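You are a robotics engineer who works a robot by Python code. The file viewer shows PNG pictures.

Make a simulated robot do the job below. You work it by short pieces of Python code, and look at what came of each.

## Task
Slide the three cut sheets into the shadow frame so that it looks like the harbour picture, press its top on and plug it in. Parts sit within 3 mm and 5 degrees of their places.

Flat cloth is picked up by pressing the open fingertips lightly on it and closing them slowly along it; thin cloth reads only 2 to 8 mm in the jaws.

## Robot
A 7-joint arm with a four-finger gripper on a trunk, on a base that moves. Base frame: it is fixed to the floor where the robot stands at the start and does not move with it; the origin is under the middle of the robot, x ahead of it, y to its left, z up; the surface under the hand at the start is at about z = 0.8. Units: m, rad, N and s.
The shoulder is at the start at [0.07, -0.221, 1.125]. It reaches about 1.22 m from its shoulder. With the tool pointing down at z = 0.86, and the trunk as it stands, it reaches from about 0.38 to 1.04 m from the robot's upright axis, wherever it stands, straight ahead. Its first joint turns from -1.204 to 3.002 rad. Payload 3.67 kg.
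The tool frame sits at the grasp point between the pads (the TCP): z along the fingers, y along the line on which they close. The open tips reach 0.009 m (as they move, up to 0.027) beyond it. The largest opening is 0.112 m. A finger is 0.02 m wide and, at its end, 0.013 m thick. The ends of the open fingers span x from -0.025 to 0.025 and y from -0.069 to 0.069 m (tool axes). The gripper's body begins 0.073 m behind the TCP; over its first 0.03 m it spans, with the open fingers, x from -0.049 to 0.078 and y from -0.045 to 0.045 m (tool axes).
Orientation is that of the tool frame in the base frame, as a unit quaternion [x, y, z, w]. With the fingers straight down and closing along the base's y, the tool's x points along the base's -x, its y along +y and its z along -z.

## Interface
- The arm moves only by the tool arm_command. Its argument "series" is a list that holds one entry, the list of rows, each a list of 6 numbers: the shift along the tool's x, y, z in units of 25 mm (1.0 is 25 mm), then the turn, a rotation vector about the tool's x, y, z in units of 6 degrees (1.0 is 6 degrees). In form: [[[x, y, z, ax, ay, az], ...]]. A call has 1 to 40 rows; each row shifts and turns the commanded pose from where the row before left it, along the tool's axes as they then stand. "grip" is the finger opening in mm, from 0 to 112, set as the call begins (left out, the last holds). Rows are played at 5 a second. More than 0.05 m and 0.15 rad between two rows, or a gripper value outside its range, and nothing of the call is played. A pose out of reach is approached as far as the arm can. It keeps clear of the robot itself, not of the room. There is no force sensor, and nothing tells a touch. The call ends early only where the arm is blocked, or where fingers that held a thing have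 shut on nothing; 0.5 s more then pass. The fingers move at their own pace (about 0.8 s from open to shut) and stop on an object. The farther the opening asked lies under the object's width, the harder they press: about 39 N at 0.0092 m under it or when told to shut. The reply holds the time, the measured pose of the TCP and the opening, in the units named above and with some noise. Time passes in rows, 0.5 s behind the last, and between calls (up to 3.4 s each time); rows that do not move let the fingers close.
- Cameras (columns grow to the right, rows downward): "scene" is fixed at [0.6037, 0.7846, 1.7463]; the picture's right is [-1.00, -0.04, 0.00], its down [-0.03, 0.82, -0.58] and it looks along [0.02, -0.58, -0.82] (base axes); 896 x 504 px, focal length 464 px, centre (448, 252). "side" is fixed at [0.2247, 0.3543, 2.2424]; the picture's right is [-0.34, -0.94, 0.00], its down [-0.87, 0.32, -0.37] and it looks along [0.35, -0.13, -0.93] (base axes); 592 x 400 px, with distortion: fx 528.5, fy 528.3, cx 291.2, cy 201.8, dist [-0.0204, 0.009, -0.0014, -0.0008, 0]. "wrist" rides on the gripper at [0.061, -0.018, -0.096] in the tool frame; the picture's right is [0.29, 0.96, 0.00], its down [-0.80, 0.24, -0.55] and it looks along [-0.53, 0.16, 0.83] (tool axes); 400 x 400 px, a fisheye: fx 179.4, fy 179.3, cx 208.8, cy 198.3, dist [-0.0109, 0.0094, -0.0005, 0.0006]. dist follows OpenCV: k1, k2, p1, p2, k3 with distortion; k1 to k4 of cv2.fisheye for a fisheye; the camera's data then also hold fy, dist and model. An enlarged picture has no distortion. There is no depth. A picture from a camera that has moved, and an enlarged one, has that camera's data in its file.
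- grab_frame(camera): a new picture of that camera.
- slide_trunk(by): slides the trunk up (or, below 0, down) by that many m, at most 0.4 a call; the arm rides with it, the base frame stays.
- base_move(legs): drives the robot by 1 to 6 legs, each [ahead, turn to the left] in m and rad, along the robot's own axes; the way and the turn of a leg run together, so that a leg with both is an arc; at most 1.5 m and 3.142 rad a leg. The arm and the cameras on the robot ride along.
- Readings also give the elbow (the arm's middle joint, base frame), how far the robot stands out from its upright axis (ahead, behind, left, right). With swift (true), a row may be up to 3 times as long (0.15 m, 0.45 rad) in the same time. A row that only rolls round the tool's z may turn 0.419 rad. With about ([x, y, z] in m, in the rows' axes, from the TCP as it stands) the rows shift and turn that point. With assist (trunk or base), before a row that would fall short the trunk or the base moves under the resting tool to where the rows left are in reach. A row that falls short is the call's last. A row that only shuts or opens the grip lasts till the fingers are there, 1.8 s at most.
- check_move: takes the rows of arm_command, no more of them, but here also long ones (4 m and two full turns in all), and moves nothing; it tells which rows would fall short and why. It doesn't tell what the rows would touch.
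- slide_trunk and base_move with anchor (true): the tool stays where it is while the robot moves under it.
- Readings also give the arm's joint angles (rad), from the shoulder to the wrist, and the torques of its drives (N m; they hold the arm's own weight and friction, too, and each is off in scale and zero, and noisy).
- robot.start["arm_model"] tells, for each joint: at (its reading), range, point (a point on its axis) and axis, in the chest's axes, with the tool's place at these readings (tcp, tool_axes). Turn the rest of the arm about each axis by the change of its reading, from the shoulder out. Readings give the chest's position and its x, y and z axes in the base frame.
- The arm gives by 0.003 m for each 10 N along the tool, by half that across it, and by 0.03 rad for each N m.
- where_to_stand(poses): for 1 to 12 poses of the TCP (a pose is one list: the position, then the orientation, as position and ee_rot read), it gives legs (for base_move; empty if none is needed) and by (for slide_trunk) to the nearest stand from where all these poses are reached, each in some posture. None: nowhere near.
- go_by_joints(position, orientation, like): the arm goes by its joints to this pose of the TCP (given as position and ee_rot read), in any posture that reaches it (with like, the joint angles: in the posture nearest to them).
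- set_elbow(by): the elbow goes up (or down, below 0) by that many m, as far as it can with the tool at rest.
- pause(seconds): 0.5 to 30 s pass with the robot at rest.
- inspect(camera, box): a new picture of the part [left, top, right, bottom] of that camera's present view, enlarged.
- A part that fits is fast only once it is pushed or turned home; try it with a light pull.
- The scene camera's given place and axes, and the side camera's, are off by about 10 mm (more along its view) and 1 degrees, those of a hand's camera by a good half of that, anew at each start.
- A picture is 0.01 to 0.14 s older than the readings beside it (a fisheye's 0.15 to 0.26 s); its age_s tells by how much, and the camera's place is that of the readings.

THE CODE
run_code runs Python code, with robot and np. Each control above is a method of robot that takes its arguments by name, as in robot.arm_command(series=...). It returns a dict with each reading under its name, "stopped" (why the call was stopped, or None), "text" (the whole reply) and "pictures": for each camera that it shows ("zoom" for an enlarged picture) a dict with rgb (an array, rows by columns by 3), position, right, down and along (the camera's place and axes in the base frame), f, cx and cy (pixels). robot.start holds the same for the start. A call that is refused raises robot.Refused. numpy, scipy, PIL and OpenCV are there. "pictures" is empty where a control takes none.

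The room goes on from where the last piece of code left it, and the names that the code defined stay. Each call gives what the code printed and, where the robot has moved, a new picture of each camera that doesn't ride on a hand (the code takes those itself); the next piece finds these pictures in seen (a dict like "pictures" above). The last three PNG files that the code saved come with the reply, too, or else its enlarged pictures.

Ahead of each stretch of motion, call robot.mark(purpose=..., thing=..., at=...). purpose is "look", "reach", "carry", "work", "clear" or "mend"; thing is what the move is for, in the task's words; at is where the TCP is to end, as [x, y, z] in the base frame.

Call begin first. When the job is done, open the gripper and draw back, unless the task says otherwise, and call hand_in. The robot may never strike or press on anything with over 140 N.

Request:
begin()

```text
The code runs in /workdir/runs/start0.
time_s: 0.0
position: [0.6136, 0.1661, 1.1682]
ee_rot: [0.0, 1.0, 0.0, 0.0]
finger_gap: 0.112
joint angles: [2.763, -0.147, 0.663, 1.693, -0.14, -1.066, 0.735]
joint torques: [29.05, 16.49, 1.61, -15.58, -0.04, -0.14, -0.1]
elbow: [0.2853, -0.1205, 1.5875]
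trunk travel left (down, up): [-0.573, 0.267]
robot x, y, heading: [0.0014, 0.0027, 0.003]
stands out: [0.681, 0.28, 0.3, 0.3]
chest position: [-0.0007, 0.0003, 1.1251]
chest axes: [[1.0, 0.0, -0.0001], [0.0, 1.0, 0.0001], [0.0001, -0.0001, 1.0]]
at 0 s; pictures: scene, side
```

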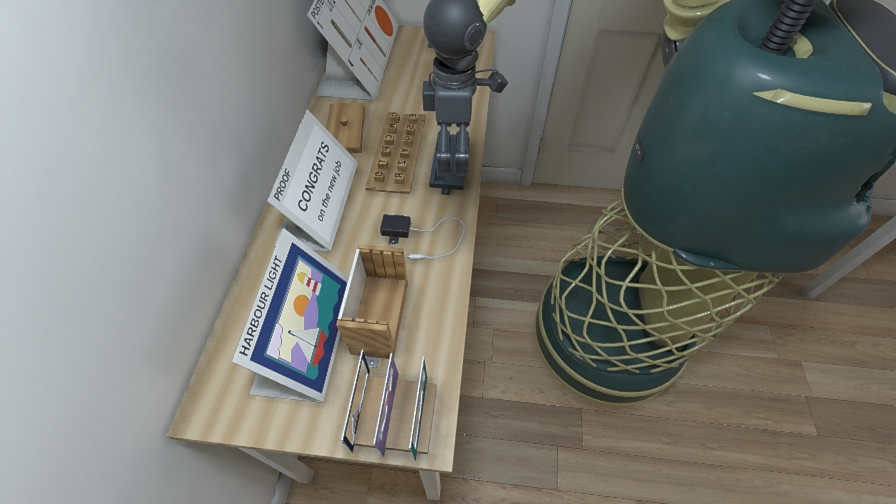

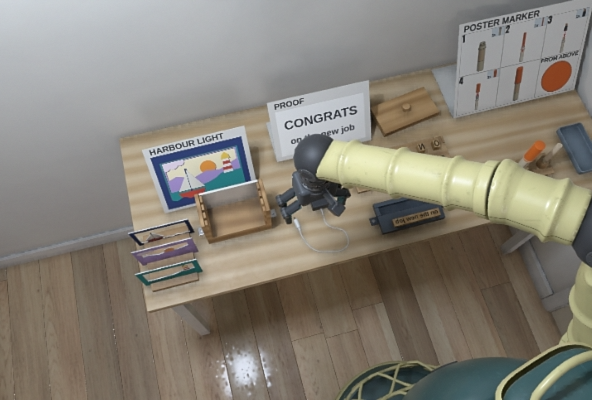

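```python
from PIL import Image
import cv2, json
print(robot.start.keys())
print(robot.start['arm_model'])
for k,v in robot.start['pictures'].items():
    print(k,{a:b for a,b in v.items() if a!='rgb'})
def save(p,name):
    Image.fromarray(p['rgb'] if isinstance(p,dict) else p).save(name)
z1=robot.inspect(camera='scene',box=[320,335,460,475])['pictures']['zoom']
z2=robot.inspect(camera='scene',box=[320,200,480,375])['pictures']['zoom']
z3=robot.inspect(camera='side',box=[135,120,265,220])['pictures']['zoom']
print({a:b for a,b in z1.items() if a!='rgb'},z1['rgb'].shape)
save(z1,'z1.png');save(z2,'z2.png');save(z3,'z3.png')
```

```text
dict_keys(['stopped', 'text', 'time_s', 'position', 'ee_rot', 'finger_gap', 'joint angles', 'joint torques', 'elbow', 'trunk travel left (down, up)', 'robot x, y, heading', 'stands out', 'chest position', 'chest axes', 'pictures', 'arm_model'])
{'at': [2.76268, -0.14608, 0.66375, 1.69245, -0.1391, -1.06622, 0.73548], 'range': [[-1.15192, 2.96706], [-0.40143, 2.56563], [-2.56563, 2.56563], [0.03491, 2.51327], [-2.86234, 2.86234], [-2.00713, 2.00713], [-3.00197, 3.00197]], 'point': [[0.0698, -0.1361, 0.0001], [0.0698, -0.2214, 0.0001], [0.1269, -0.1987, 0.1435], [0.2856, -0.1233, 0.4644], [0.4017, -0.0251, 0.4219], [0.6136, 0.1665, 0.2641], [0.6136, 0.1665, 0.2091]], 'axis': [[0.0, -1.0, 0.0001], [0.9291, 0.0, -0.3698], [0.3658, 0.1457, 0.9192], [-0.6148, 0.7793, 0.1212], [0.6492, 0.5873, -0.4834], [0.6709, -0.7415, 0.0001], [0.0002, 0.0, -1.0]], 'slides': [False, False, False, False, False, False, False], 'tcp': [0.6136, 0.1665, 0.0426], 'tool_axes': [[-1.0, 0.0001, -0.0002], [0.0001, 1.0, 0.0], [0.0002, 0.0, -1.0]]}
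scene {'position': array([0.6037, 0.7846, 1.7463]), 'right': array([-0.9992, -0.0412,  0.    ]), 'down': array([-0.0336,  0.8156, -0.5776]), 'along': array([ 0.0238, -0.5771, -0.8163]), 'f': 463.9, 'cx': 448.0, 'cy': 252.0, 'age_s': 0.013}
wrist {'position': array([0.5521, 0.1495, 1.2636]), 'right': array([-2.881e-01,  9.576e-01, -4.000e-04]), 'down': array([0.7971, 0.2401, 0.554 ]), 'along': array([ 0.5306,  0.1593, -0.8325]), 'f': 179.4, 'cx': 208.8, 'cy': 198.3, 'fy': 179.3, 'dist': array([-0.0109,  0.0094, -0.0005,  0.0006]), 'model': 'fisheye', 'age_s': 0.211}
side {'position': array([0.2247, 0.3543, 2.2424]), 'right': array([-0.3395, -0.9406,  0.    ]), 'down': array([-0.874 ,  0.3155, -0.3696]), 'along': array([ 0.3476, -0.1255, -0.9292]), 'f': 528.5, 'cx': 291.2, 'cy': 201.8, 'fy': 528.3, 'dist': array([-0.0204,  0.009 , -0.0014, -0.0008,  0.    ]), 'model': 'radial', 'age_s': 0.018}
{'position': array([0.6037, 0.7846, 1.7463]), 'right': array([-0.9992, -0.0412,  0.    ]), 'down': array([-0.0336,  0.8156, -0.5776]), 'along': array([ 0.0238, -0.5771, -0.8163]), 'f': 1670.1, 'cx': 656.8, 'cy': -298.8, 'age_s': 0.013} (504, 896, 3)
at 0 s; pictures: z1.png, z2.png, z3.png
```

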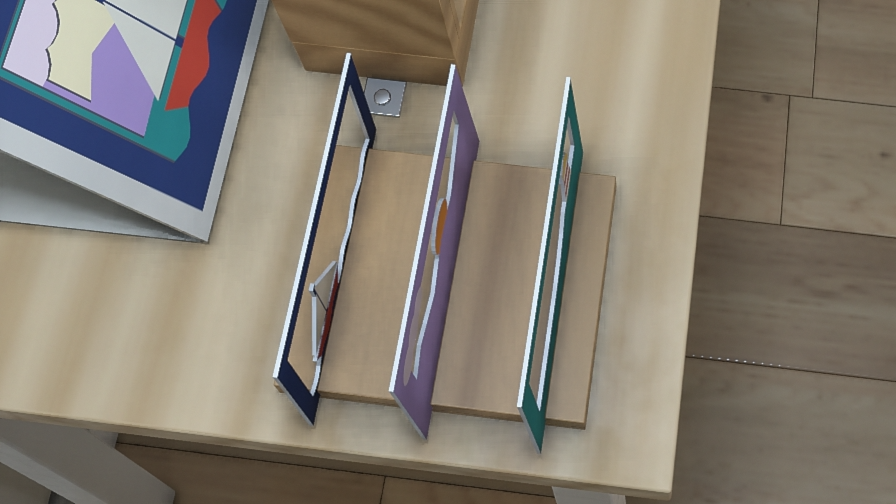

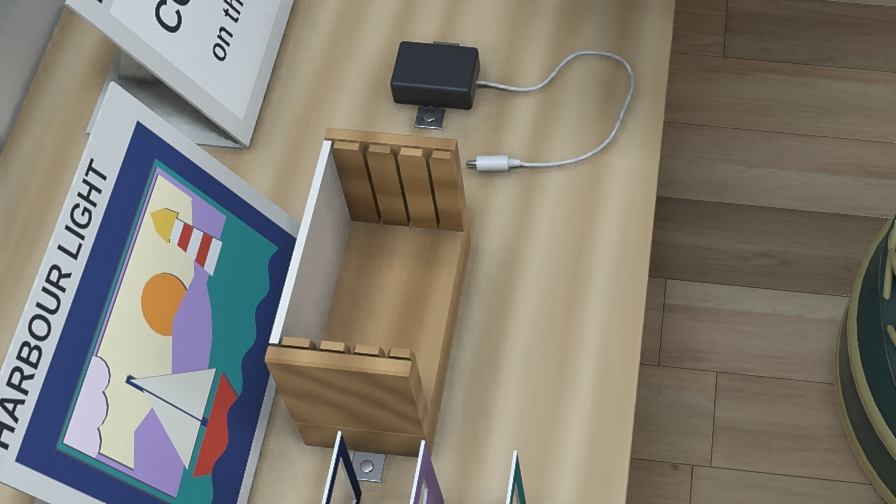

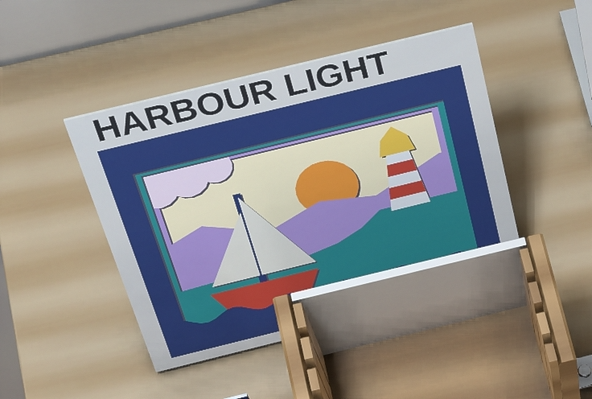

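```python
def zoom(cam,box,name=None,up=1):
    p=robot.inspect(camera=cam,box=box)['pictures']['zoom']
    if name:
        im=Image.fromarray(p['rgb'])
        if up!=1: im=im.resize((int(im.width*up),int(im.height*up)),Image.BICUBIC)
        im.save(name)
    return p
s1=zoom('side',[115,212,225,296],'z1.png',2)
s2=zoom('side',[185,170,295,250],'z2.png',2)
s3=zoom('side',[360,80,460,148],'z3.png',2)
for s in (s1,s2,s3): print({a:b for a,b in s.items() if a!='rgb'},s['rgb'].shape)
```

```text
{'position': array([0.2247, 0.3543, 2.2424]), 'right': array([-0.3395, -0.9406,  0.    ]), 'down': array([-0.874 ,  0.3155, -0.3696]), 'along': array([ 0.3476, -0.1255, -0.9292]), 'f': 2498.1, 'cx': 869.8, 'cy': -48.4, 'age_s': 0.018} (399, 592, 3)
{'position': array([0.2247, 0.3543, 2.2424]), 'right': array([-0.3395, -0.9406,  0.    ]), 'down': array([-0.874 ,  0.3155, -0.3696]), 'along': array([ 0.3476, -0.1255, -0.9292]), 'f': 2632.7, 'cx': 551.2, 'cy': 158.3, 'age_s': 0.018} (399, 592, 3)
{'position': array([0.2247, 0.3543, 2.2424]), 'right': array([-0.3395, -0.9406,  0.    ]), 'down': array([-0.874 ,  0.3155, -0.3696]), 'along': array([ 0.3476, -0.1255, -0.9292]), 'f': 3090.7, 'cx': -400.6, 'cy': 713.8, 'age_s': 0.018} (399, 592, 3)
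at 0 s; pictures: z1.png, z2.png, z3.png
```

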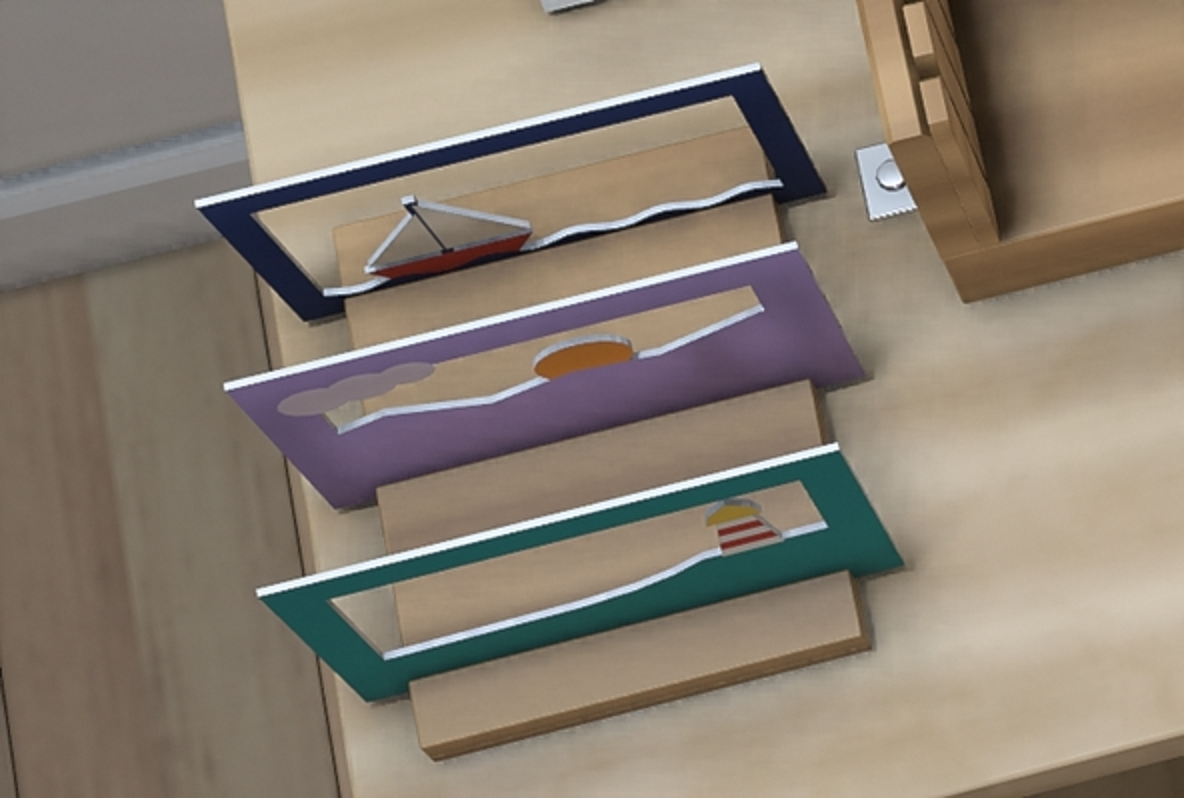

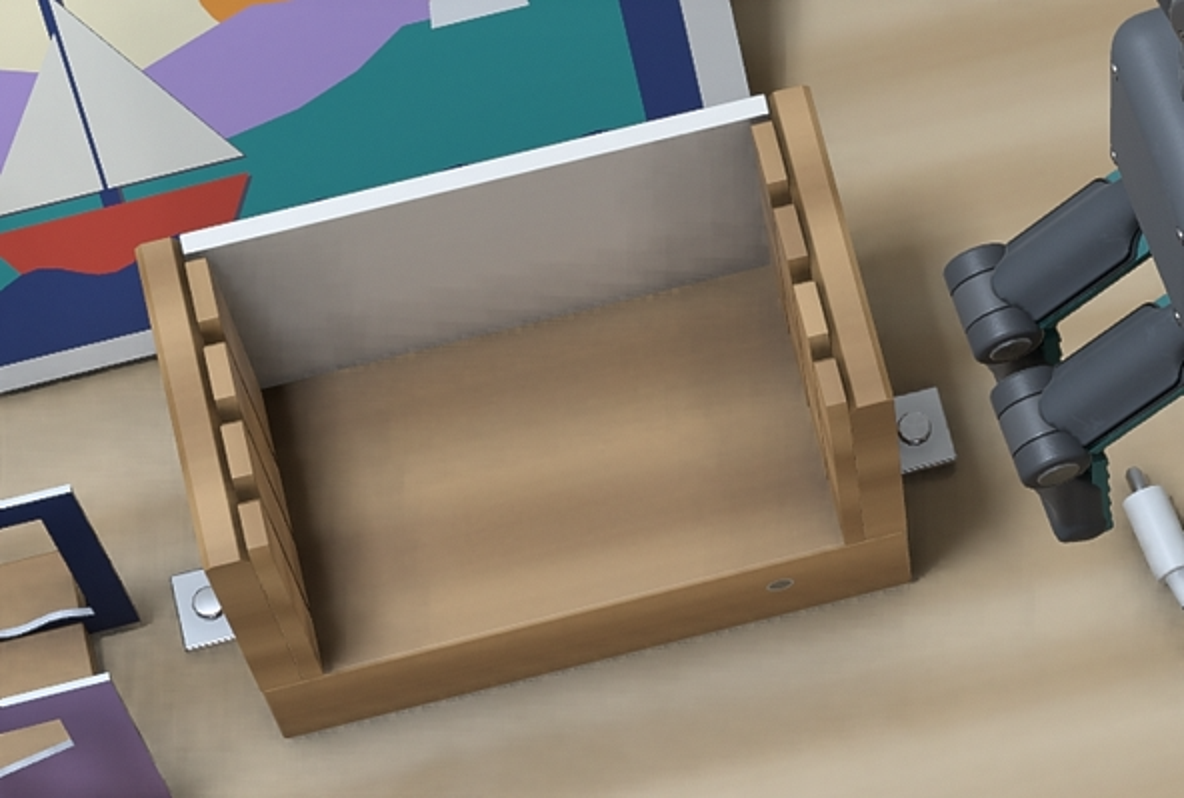

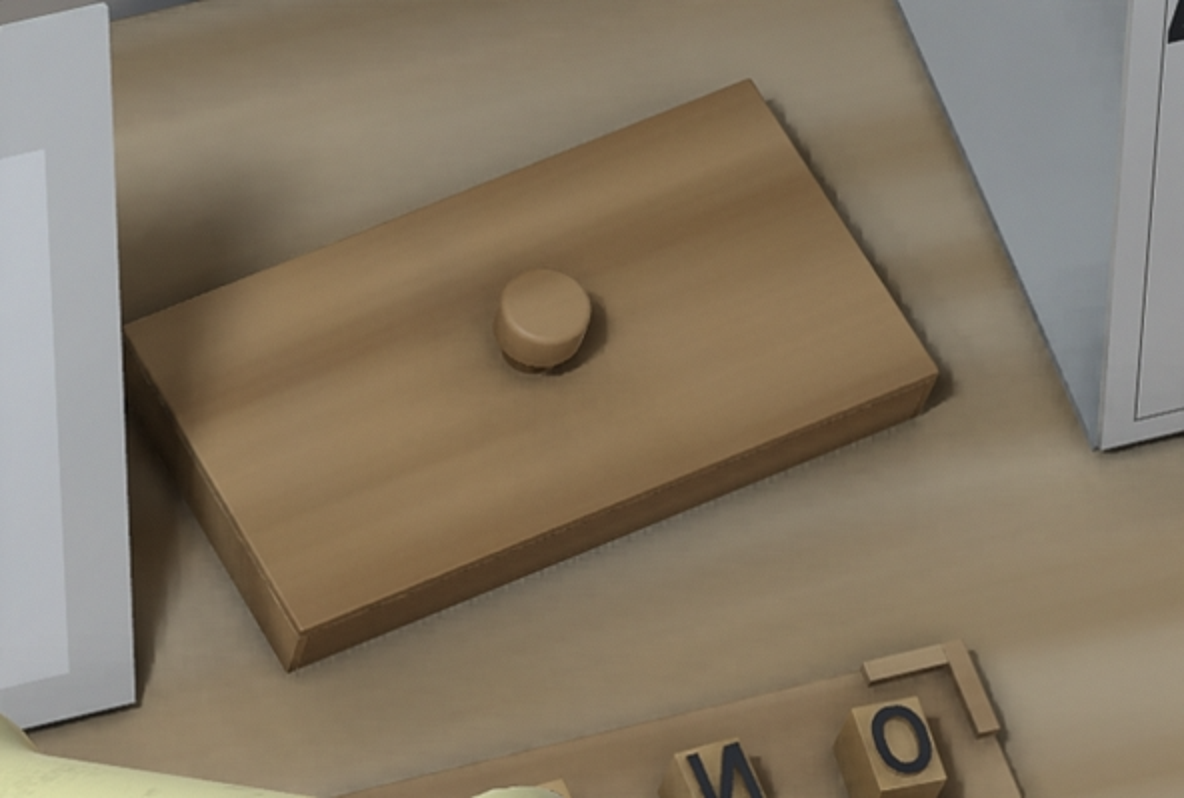

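```python
w0=robot.grab_frame(camera='wrist')
print(w0['text'])
w0=w0['pictures']['wrist']
Image.fromarray(w0['rgb']).resize((1000,1000),Image.BICUBIC).save('z1.png')
a=zoom('scene',[300,90,400,165],'z2.png')
b=zoom('scene',[375,205,475,270],'z3.png')
```

```text
taken
at 0 s; pictures: z1.png, z2.png, z3.png
```

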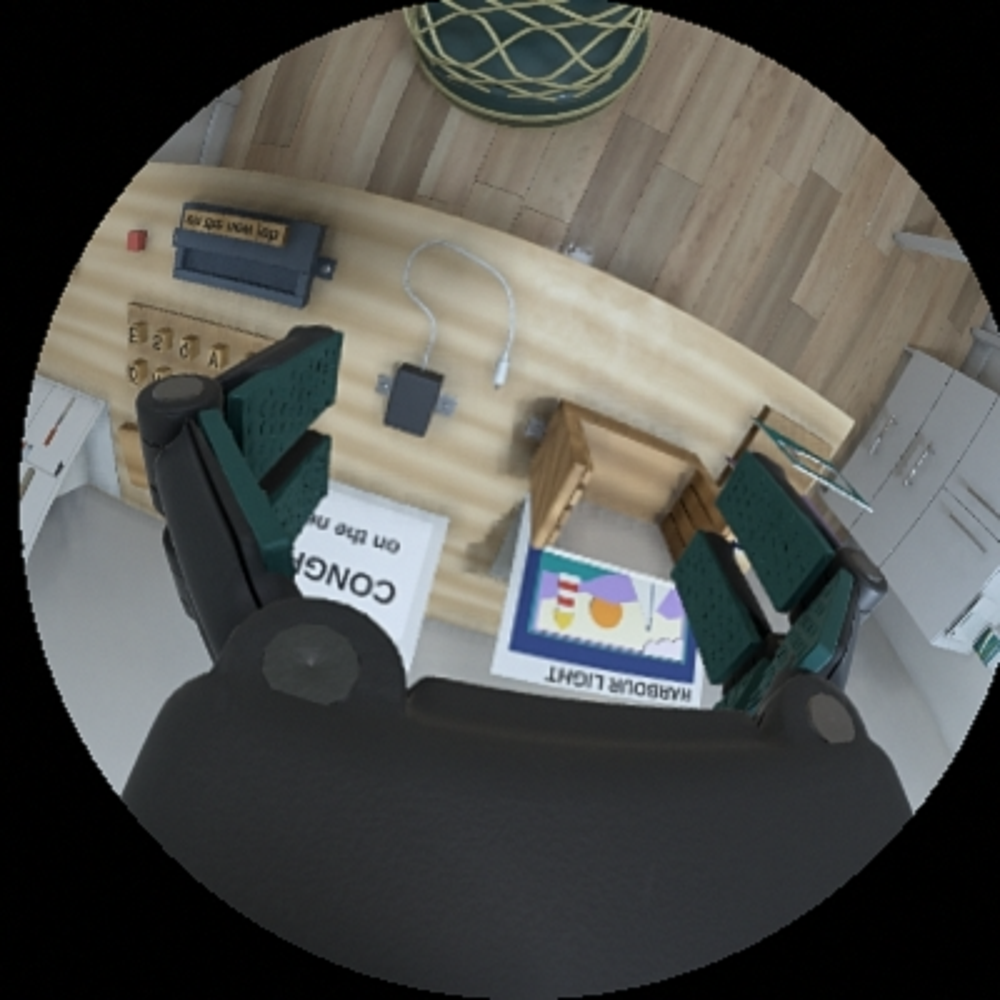

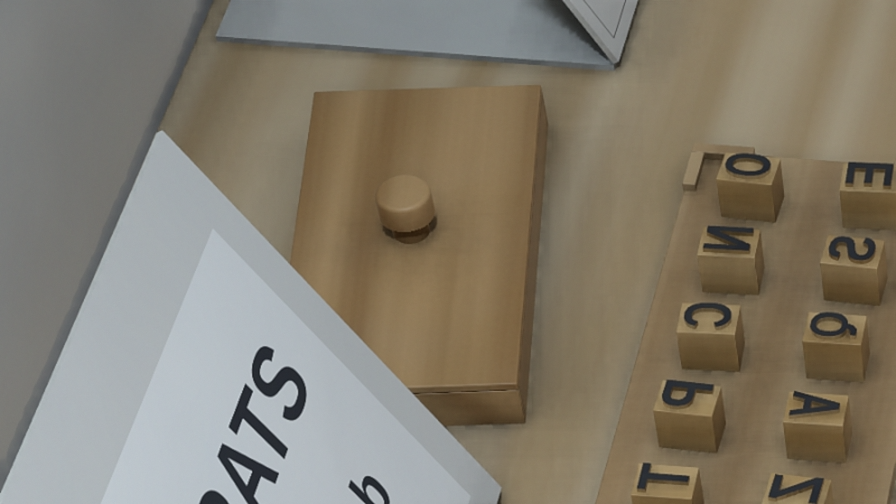

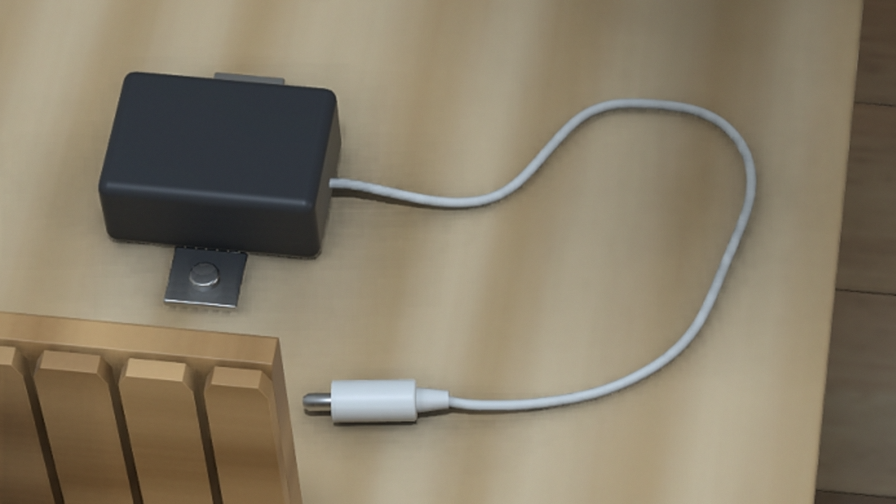

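```python
r=robot.inspect(camera='wrist',box=[195,150,295,250])
print(r.keys(), r['text'])
wz=r['pictures']['zoom']
print({a:b for a,b in wz.items() if a!='rgb'},wz['rgb'].shape)
for i in range(4):
    g=robot.grab_frame(camera='wrist');p=g['pictures']['wrist'];print(g.keys(),p['position'],p['right'],p['along'])
Image.fromarray(wz['rgb']).resize((1000,1000),Image.BICUBIC).save('z1.png')
c1=zoom('scene',[335,235,425,295],'z2.png')
c2=zoom('scene',[325,305,415,372],'z3.png')
print(c1['f'],c2['f'])
```

```text
dict_keys(['stopped', 'text', '3.57 times; it has an f, cx and cy of its own', 'pictures']) 3.57 times; it has an f, cx and cy of its own
{'position': array([0.5521, 0.1495, 1.2636]), 'right': array([-2.881e-01,  9.576e-01, -4.000e-04]), 'down': array([0.7971, 0.2401, 0.554 ]), 'along': array([ 0.5306,  0.1593, -0.8325]), 'f': 639.8, 'cx': 52.6, 'cy': 192.8, 'age_s': 0.211} (400, 400, 3)
dict_keys(['stopped', 'text', 'taken', 'pictures']) [0.5521 0.1495 1.2636] [-2.881e-01  9.576e-01 -4.000e-04] [ 0.5306  0.1593 -0.8325]
dict_keys(['stopped', 'text', 'taken', 'pictures']) [0.5521 0.1495 1.2636] [-2.881e-01  9.576e-01 -4.000e-04] [ 0.5306  0.1593 -0.8325]
dict_keys(['stopped', 'text', 'taken', 'pictures']) [0.5521 0.1495 1.2636] [-2.881e-01  9.576e-01 -4.000e-04] [ 0.5306  0.1593 -0.8325]
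dict_keys(['stopped', 'text', 'taken', 'pictures']) [0.5521 0.1495 1.2636] [-2.881e-01  9.576e-01 -4.000e-04] [ 0.5306  0.1593 -0.8325]
3897.0 3489.8
at 0 s; pictures: z1.png, z2.png, z3.png
```

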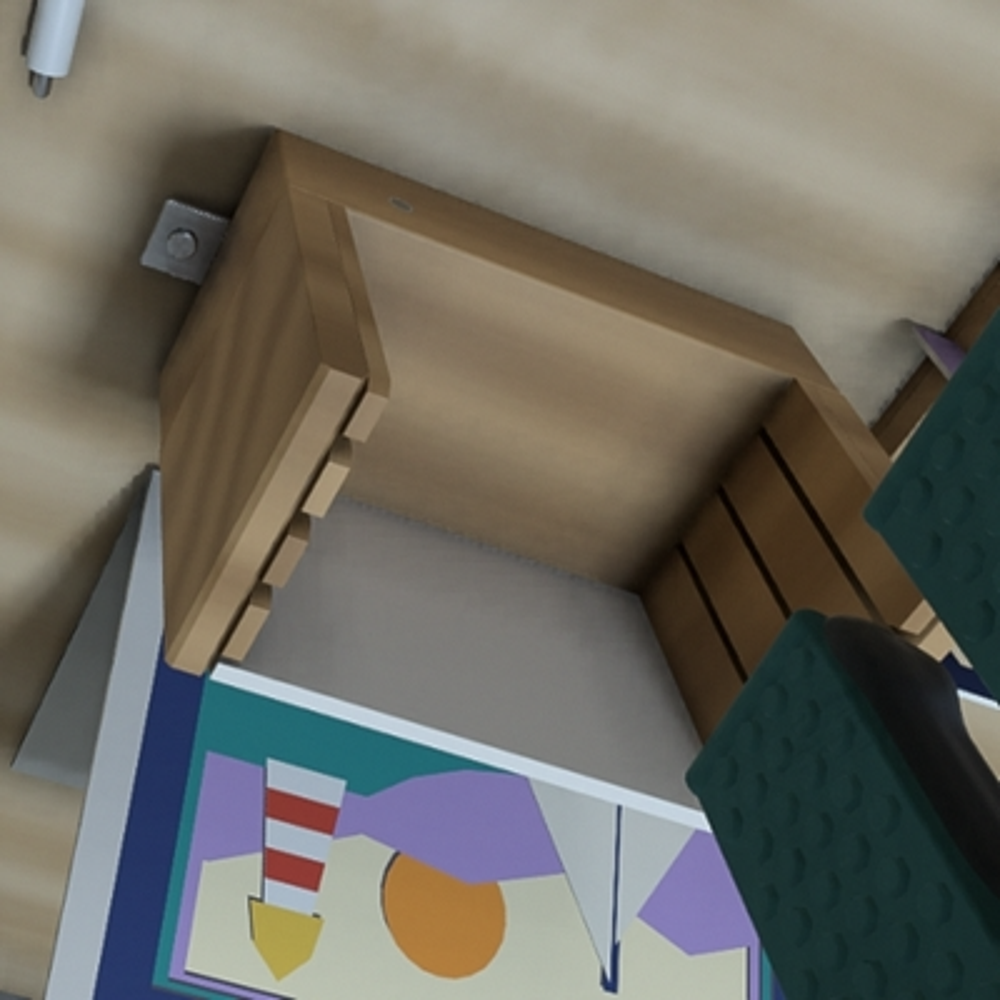

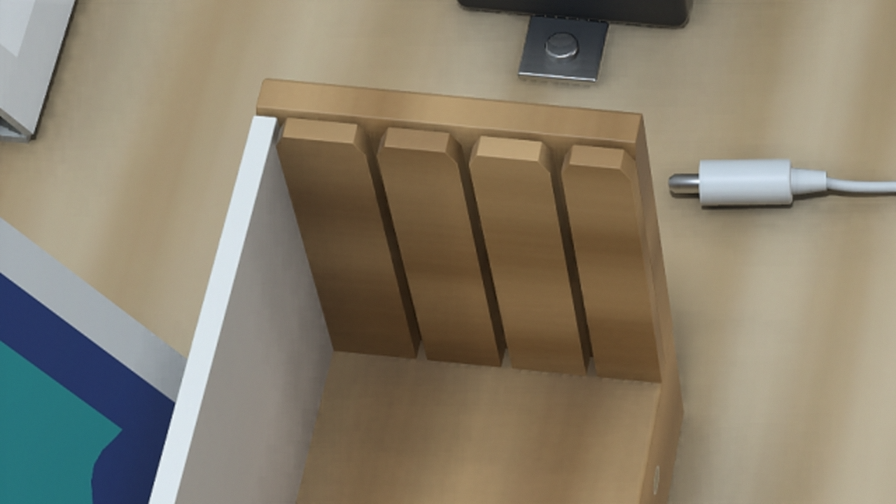

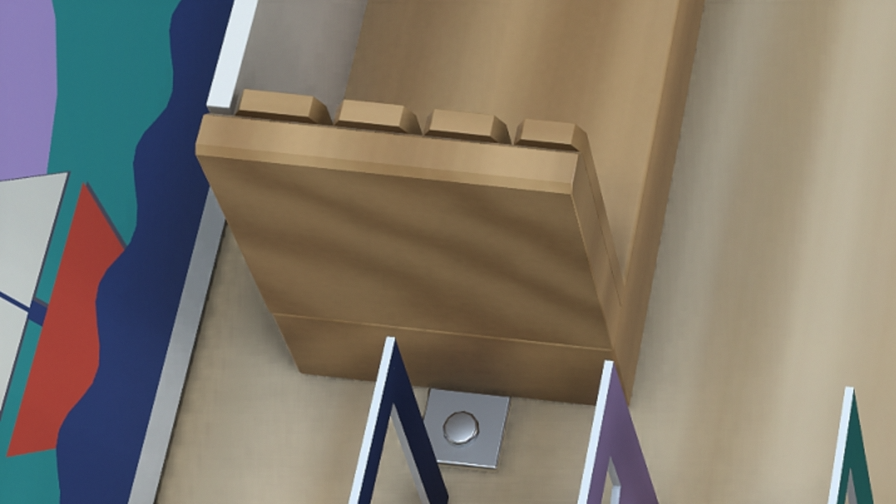

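```python
from scipy.spatial.transform import Rotation as Rot
from scipy.optimize import least_squares
np.set_printoptions(precision=4,suppress=True,linewidth=160)
def Rc(p):
    M=np.array([p['right'],p['down'],p['along']]).T
    U,_,Vt=np.linalg.svd(M);return U@Vt
OBS=[]
def add(cam,p,pts,up=1,sig=1.5,tag=None):
    for n,(u,v) in pts.items():
        OBS.append(dict(cam=cam,name=n,pos=np.array(p['position']),R=Rc(p),xy=np.array([(u/up-p['cx'])/p['f'],(v/up-p['cy'])/p['f']]),sig=sig/p['f'],tag=tag))
add('side',s1,dict(nL=(196,204),nR=(760,67),pL=(224,387),pR=(797,245),tL=(258,593),tR=(837,447),rkFL=(421,747),rkFR=(861,633),tBL=(371,702),pBL=(336,510),nBL=(306,322)),2,1.0)
add('scene',z1,dict(nL=(276,377),nR=(349,54),pL=(392,390),pR=(453,65),tL=(520,405),tR=(568,77),rkFL=(586,414),rkFR=(616,177),nBL=(314,425),pBL=(427,438),tBL=(542,453)),1,1.0)
add('side',s2,dict(wL=(182,245),wR=(766,104),bFR=(912,581),bFL=(286,738),btFR=(905,533),btFL=(268,690),sock=(779,584),scrR=(914,427),scrL=(206,601),plLb=(171,576),plLf=(187,650),plRb=(937,388),plRf=(957,461),inFR=(843,545),inFL=(324,672),topFRin=(857,405),topFLin=(245,560)),2,1.0)
add('scene',c1,dict(wR=(265,117),bFR=(684,410),sock=(657,480),inFR=(661,382),topFRin=(636,146),inBR=(333,351),adL=(561,44),tip=(669,185)),1,2)
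add('scene',c2,dict(wL=(218,107),scrL=(461,427),plLf=(496,467),topFLin=(578,151),bFL=(630,405),nR=(390,338),pR=(609,362),tR=(849,388),bBL=(301,372)),1,2)
add('wrist',wz,dict(bFR=(277,127),bFL=(792,326),sock=(401,205),scrR=(181,244),plRf=(169,198),plRb=(140,262),inFR=(346,207),inFL=(794,379),topFRin=(366,378),wR=(215,671),btFR=(290,187),tip=(40,97)),2.5,1.0,tag='w0')
add('side',s3,dict(lidBR=(751,79),lidFR=(937,373),lidFL=(301,633),lidBL=(125,326),knob=(545,304),lidFLb=(291,672)),2,1.0)
add('scene',a,dict(lidBR=(314,92),lidFR=(541,85),lidFL=(517,386),knob=(404,193),lidFLb=(525,422)),1,2)
CAMS=['scene','side','wrist']
PRI={'scene':(0.010,0.0175),'side':(0.010,0.0175),'wrist':(0.005,0.009)}
def campose(o,cp):
    d=cp[o['cam']]
    return o['pos']+o['R']@d[:3], o['R']@Rot.from_rotvec(d[3:]).as_matrix()
def tri(obs,cp):
    A=np.zeros((3,3));b=np.zeros(3)
    for o in obs:
        c,R=campose(o,cp);d=R@np.r_[o['xy'],1];d/=np.linalg.norm(d)
        M=np.eye(3)-np.outer(d,d);A+=M;b+=M@c
    return np.linalg.solve(A,b)
cp0={c:np.zeros(6) for c in CAMS}
names=sorted({o['name'] for o in OBS if sum(q['name']==o['name'] and not np.allclose(q['pos'],o['pos']) for q in OBS)>0})
for n in names: print(n,tri([o for o in OBS if o['name']==n],cp0))
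```

```text
bFL [0.7222 0.4163 0.8206]
bFR [0.7057 0.2371 0.8287]
btFR [0.7032 0.2407 0.8581]
inFL [0.7202 0.4049 0.8529]
inFR [0.7076 0.2542 0.8702]
knob [ 0.9254 -0.2614  0.8874]
lidBR [ 0.9819 -0.3499  0.8684]
lidFL [ 0.8694 -0.1742  0.862 ]
lidFLb [ 0.8692 -0.1751  0.8415]
lidFR [ 0.8825 -0.3562  0.8705]
nBL [0.7808 0.603  0.8268]
nL [0.7807 0.6046 0.9364]
nR [0.7706 0.4462 0.94  ]
pBL [0.7216 0.6076 0.8284]
pL [0.7263 0.6087 0.9381]
pR [0.7166 0.4502 0.9401]
plLf [0.7567 0.4368 0.8273]
plRb [0.7539 0.2141 0.8213]
plRf [0.7315 0.2161 0.8204]
rkFL [0.6399 0.5974 0.8478]
rkFR [0.6314 0.4726 0.8417]
scrL [0.767  0.4275 0.8321]
scrR [0.7454 0.2243 0.8198]
sock [0.7087 0.2734 0.8526]
tBL [0.6629 0.612  0.8264]
tL [0.6672 0.6131 0.9381]
tR [0.6574 0.455  0.9411]
tip [0.7187 0.1673 0.8393]
topFLin [0.7233 0.408  0.9655]
topFRin [0.7078 0.2463 0.9666]
wL [0.8134 0.3996 0.9659]
wR [0.7989 0.2415 0.9638]
at 0 s; pictures: none, as the robot has not moved
```

```python
EQZ=[['bFL','bFR','lidFLb'],['plLf','plRb','plRf'],['scrL','scrR'],['wL','wR'],['topFLin','topFRin'],['inFL','inFR','btFR'],['nL','nR','pL','pR','tL','tR'],['lidBR','lidFL','lidFR'],['rkFL','rkFR']]
VERT=[('bFR','btFR'),('lidFL','lidFLb')]
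KNOWN={}
def bundle(verbose=True):
    names=sorted({o['name'] for o in OBS if o['name'] in KNOWN or any(q['name']==o['name'] and not np.allclose(q['pos'],o['pos'],atol=0.005) for q in OBS)})
    obs=[o for o in OBS if o['name'] in names]
    x0=np.concatenate([np.zeros(18)]+[KNOWN[n][0] if n in KNOWN else tri([o for o in obs if o['name']==n],cp0) for n in names])
    def un(x): return {c:x[6*i:6*i+6] for i,c in enumerate(CAMS)},{n:x[18+3*i:21+3*i] for i,n in enumerate(names)}
    def f(x):
        cp,P=un(x);r=[]
        for o in obs:
            c,R=campose(o,cp);q=R.T@(P[o['name']]-c);r+=list((q[:2]/q[2]-o['xy'])/o['sig'])
        for c in CAMS: r+=list(cp[c][:3]/PRI[c][0])+list(cp[c][3:]/PRI[c][1])
        for g in EQZ:
            z=np.array([P[n][2] for n in g if n in P]); 
            if len(z): r+=list((z-z.mean())/0.0003)
        for a_,b_ in VERT:
            if a_ in P and b_ in P: r+=list((P[a_]-P[b_])[:2]/0.0003)
        for n,(v,s) in KNOWN.items():
            if n in P: r+=list((P[n]-v)/s)
        return np.array(r)
    s=least_squares(f,x0,loss='soft_l1',x_scale=0.001)
    cp,P=un(s.x);r=f(s.x)
    sd=np.sqrt(np.diag(np.linalg.inv(s.jac.T@s.jac)));scp,sP=un(sd)
    if verbose:
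        for c in CAMS: print(c,cp[c],scp[c])
        for n in names: print(n,P[n],sP[n])
        for i,o in enumerate(obs):
            if np.abs(r[2*i:2*i+2]).max()>2: print('res',o['cam'],o['tag'],o['name'],r[2*i:2*i+2])
    return cp,P
cp,P=bundle()
h1=zoom('scene',[410,110,510,190],'z1.png')
h2=zoom('side',[265,165,365,232],'z2.png',2)
```

```text
scene [ 0.0021 -0.0001  0.0051 -0.0247  0.007   0.0081] [0.0063 0.0057 0.0069 0.0039 0.0065 0.0073]
side [-0.0043  0.0048 -0.0032  0.0061 -0.0006 -0.0045] [0.007  0.007  0.0091 0.0055 0.0053 0.0072]
wrist [-0.001   0.0013  0.0001  0.0021  0.0033  0.0003] [0.0047 0.0048 0.0047 0.0063 0.007  0.0066]
bFL [0.7253 0.4265 0.803 ] [0.0063 0.0055 0.0087]
bFR [0.7101 0.2432 0.803 ] [0.0061 0.0054 0.0087]
btFR [0.71   0.2433 0.8475] [0.0061 0.0053 0.0082]
inFL [0.7247 0.4092 0.8475] [0.0062 0.0054 0.0082]
inFR [0.7117 0.2608 0.8475] [0.006  0.0053 0.0082]
knob [ 0.9344 -0.2716  0.8471] [0.0087 0.009  0.0087]
lidBR [ 0.9932 -0.3645  0.8239] [0.0096 0.0101 0.0087]
lidFL [ 0.8763 -0.181   0.8238] [0.008  0.0081 0.0086]
lidFLb [ 0.8763 -0.181   0.803 ] [0.008  0.0081 0.0087]
lidFR [ 0.892  -0.3719  0.8239] [0.0089 0.0099 0.0087]
nBL [0.7852 0.6145 0.8053] [0.007  0.0063 0.0092]
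nL [0.7831 0.6149 0.9219] [0.0066 0.0061 0.0075]
nR [0.7703 0.456  0.9219] [0.0062 0.0054 0.0075]
pBL [0.7251 0.6193 0.8069] [0.0067 0.0062 0.0091]
pL [0.7286 0.6192 0.9219] [0.0063 0.006  0.0075]
pR [0.7157 0.4604 0.9219] [0.0059 0.0053 0.0075]
plLf [0.7603 0.4459 0.8039] [0.0065 0.0056 0.0089]
plRb [0.7643 0.2165 0.8039] [0.0065 0.0056 0.0089]
plRf [0.7408 0.2186 0.804 ] [0.0064 0.0055 0.0089]
rkFL [0.6424 0.6088 0.8229] [0.0063 0.0061 0.0088]
rkFR [0.6326 0.4829 0.8228] [0.006  0.0055 0.0088]
scrL [0.7709 0.4363 0.8079] [0.0065 0.0056 0.0088]
scrR [0.7533 0.2269 0.8079] [0.0064 0.0055 0.0088]
sock [0.7128 0.2806 0.83  ] [0.0061 0.0053 0.0084]
tBL [0.6654 0.6241 0.8046] [0.0065 0.0062 0.009 ]
tL [0.6688 0.6239 0.9219] [0.0061 0.006  0.0075]
tR [0.6561 0.4654 0.9219] [0.0057 0.0053 0.0075]
tip [0.7198 0.1722 0.8077] [0.0063 0.0057 0.0089]
topFLin [0.7249 0.4164 0.9484] [0.0058 0.0052 0.0071]
topFRin [0.7112 0.2528 0.9484] [0.0057 0.0051 0.0071]
wL [0.8159 0.4074 0.9488] [0.0062 0.0054 0.0072]
wR [0.8028 0.2476 0.9488] [0.0061 0.0053 0.0072]
res side None rkFL [ 2.3298 -0.3246]
res scene None rkFR [-0.1024 -2.234 ]
at 0 s; pictures: z1.png, z2.png
```

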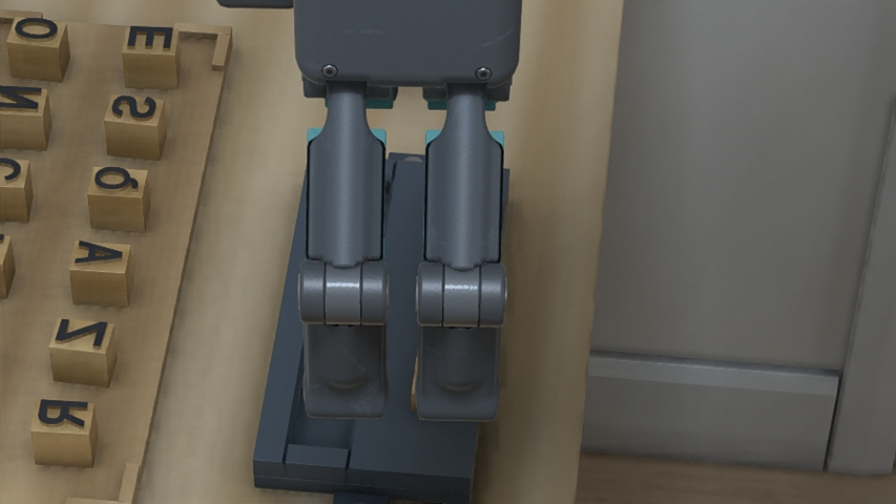

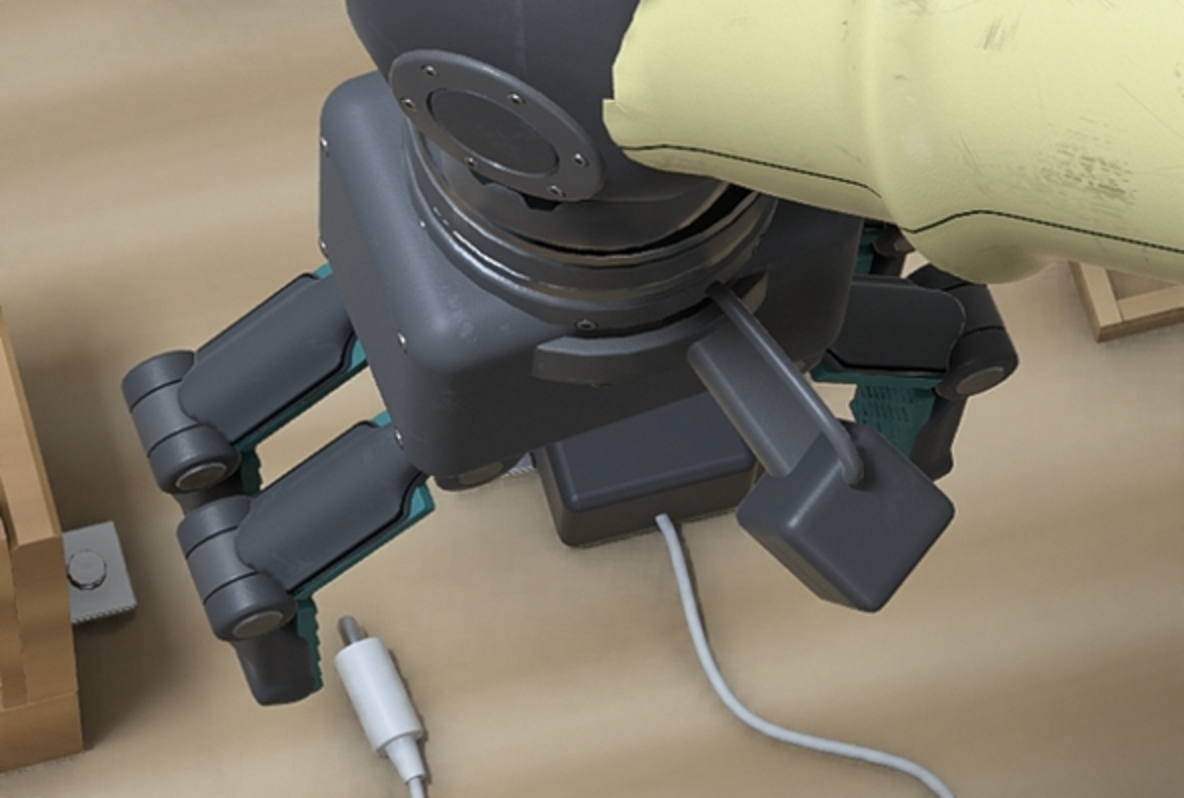

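```python
e1=zoom('scene',[335,415,435,471],'z1.png',1.5)
e2=zoom('side',[120,225,200,295],'z2.png',2)
e3=zoom('scene',[225,100,400,410],'z3.png',2)
print(robot.check_move(series=[[[0,0,0,0,0,0]]]))
```

```text
{'stopped': None, 'text': 'every row is in reach', 'every row is in reach': '', 'pictures': {}}
at 0 s; pictures: scene, side, z1.png, z2.png, z3.png
```

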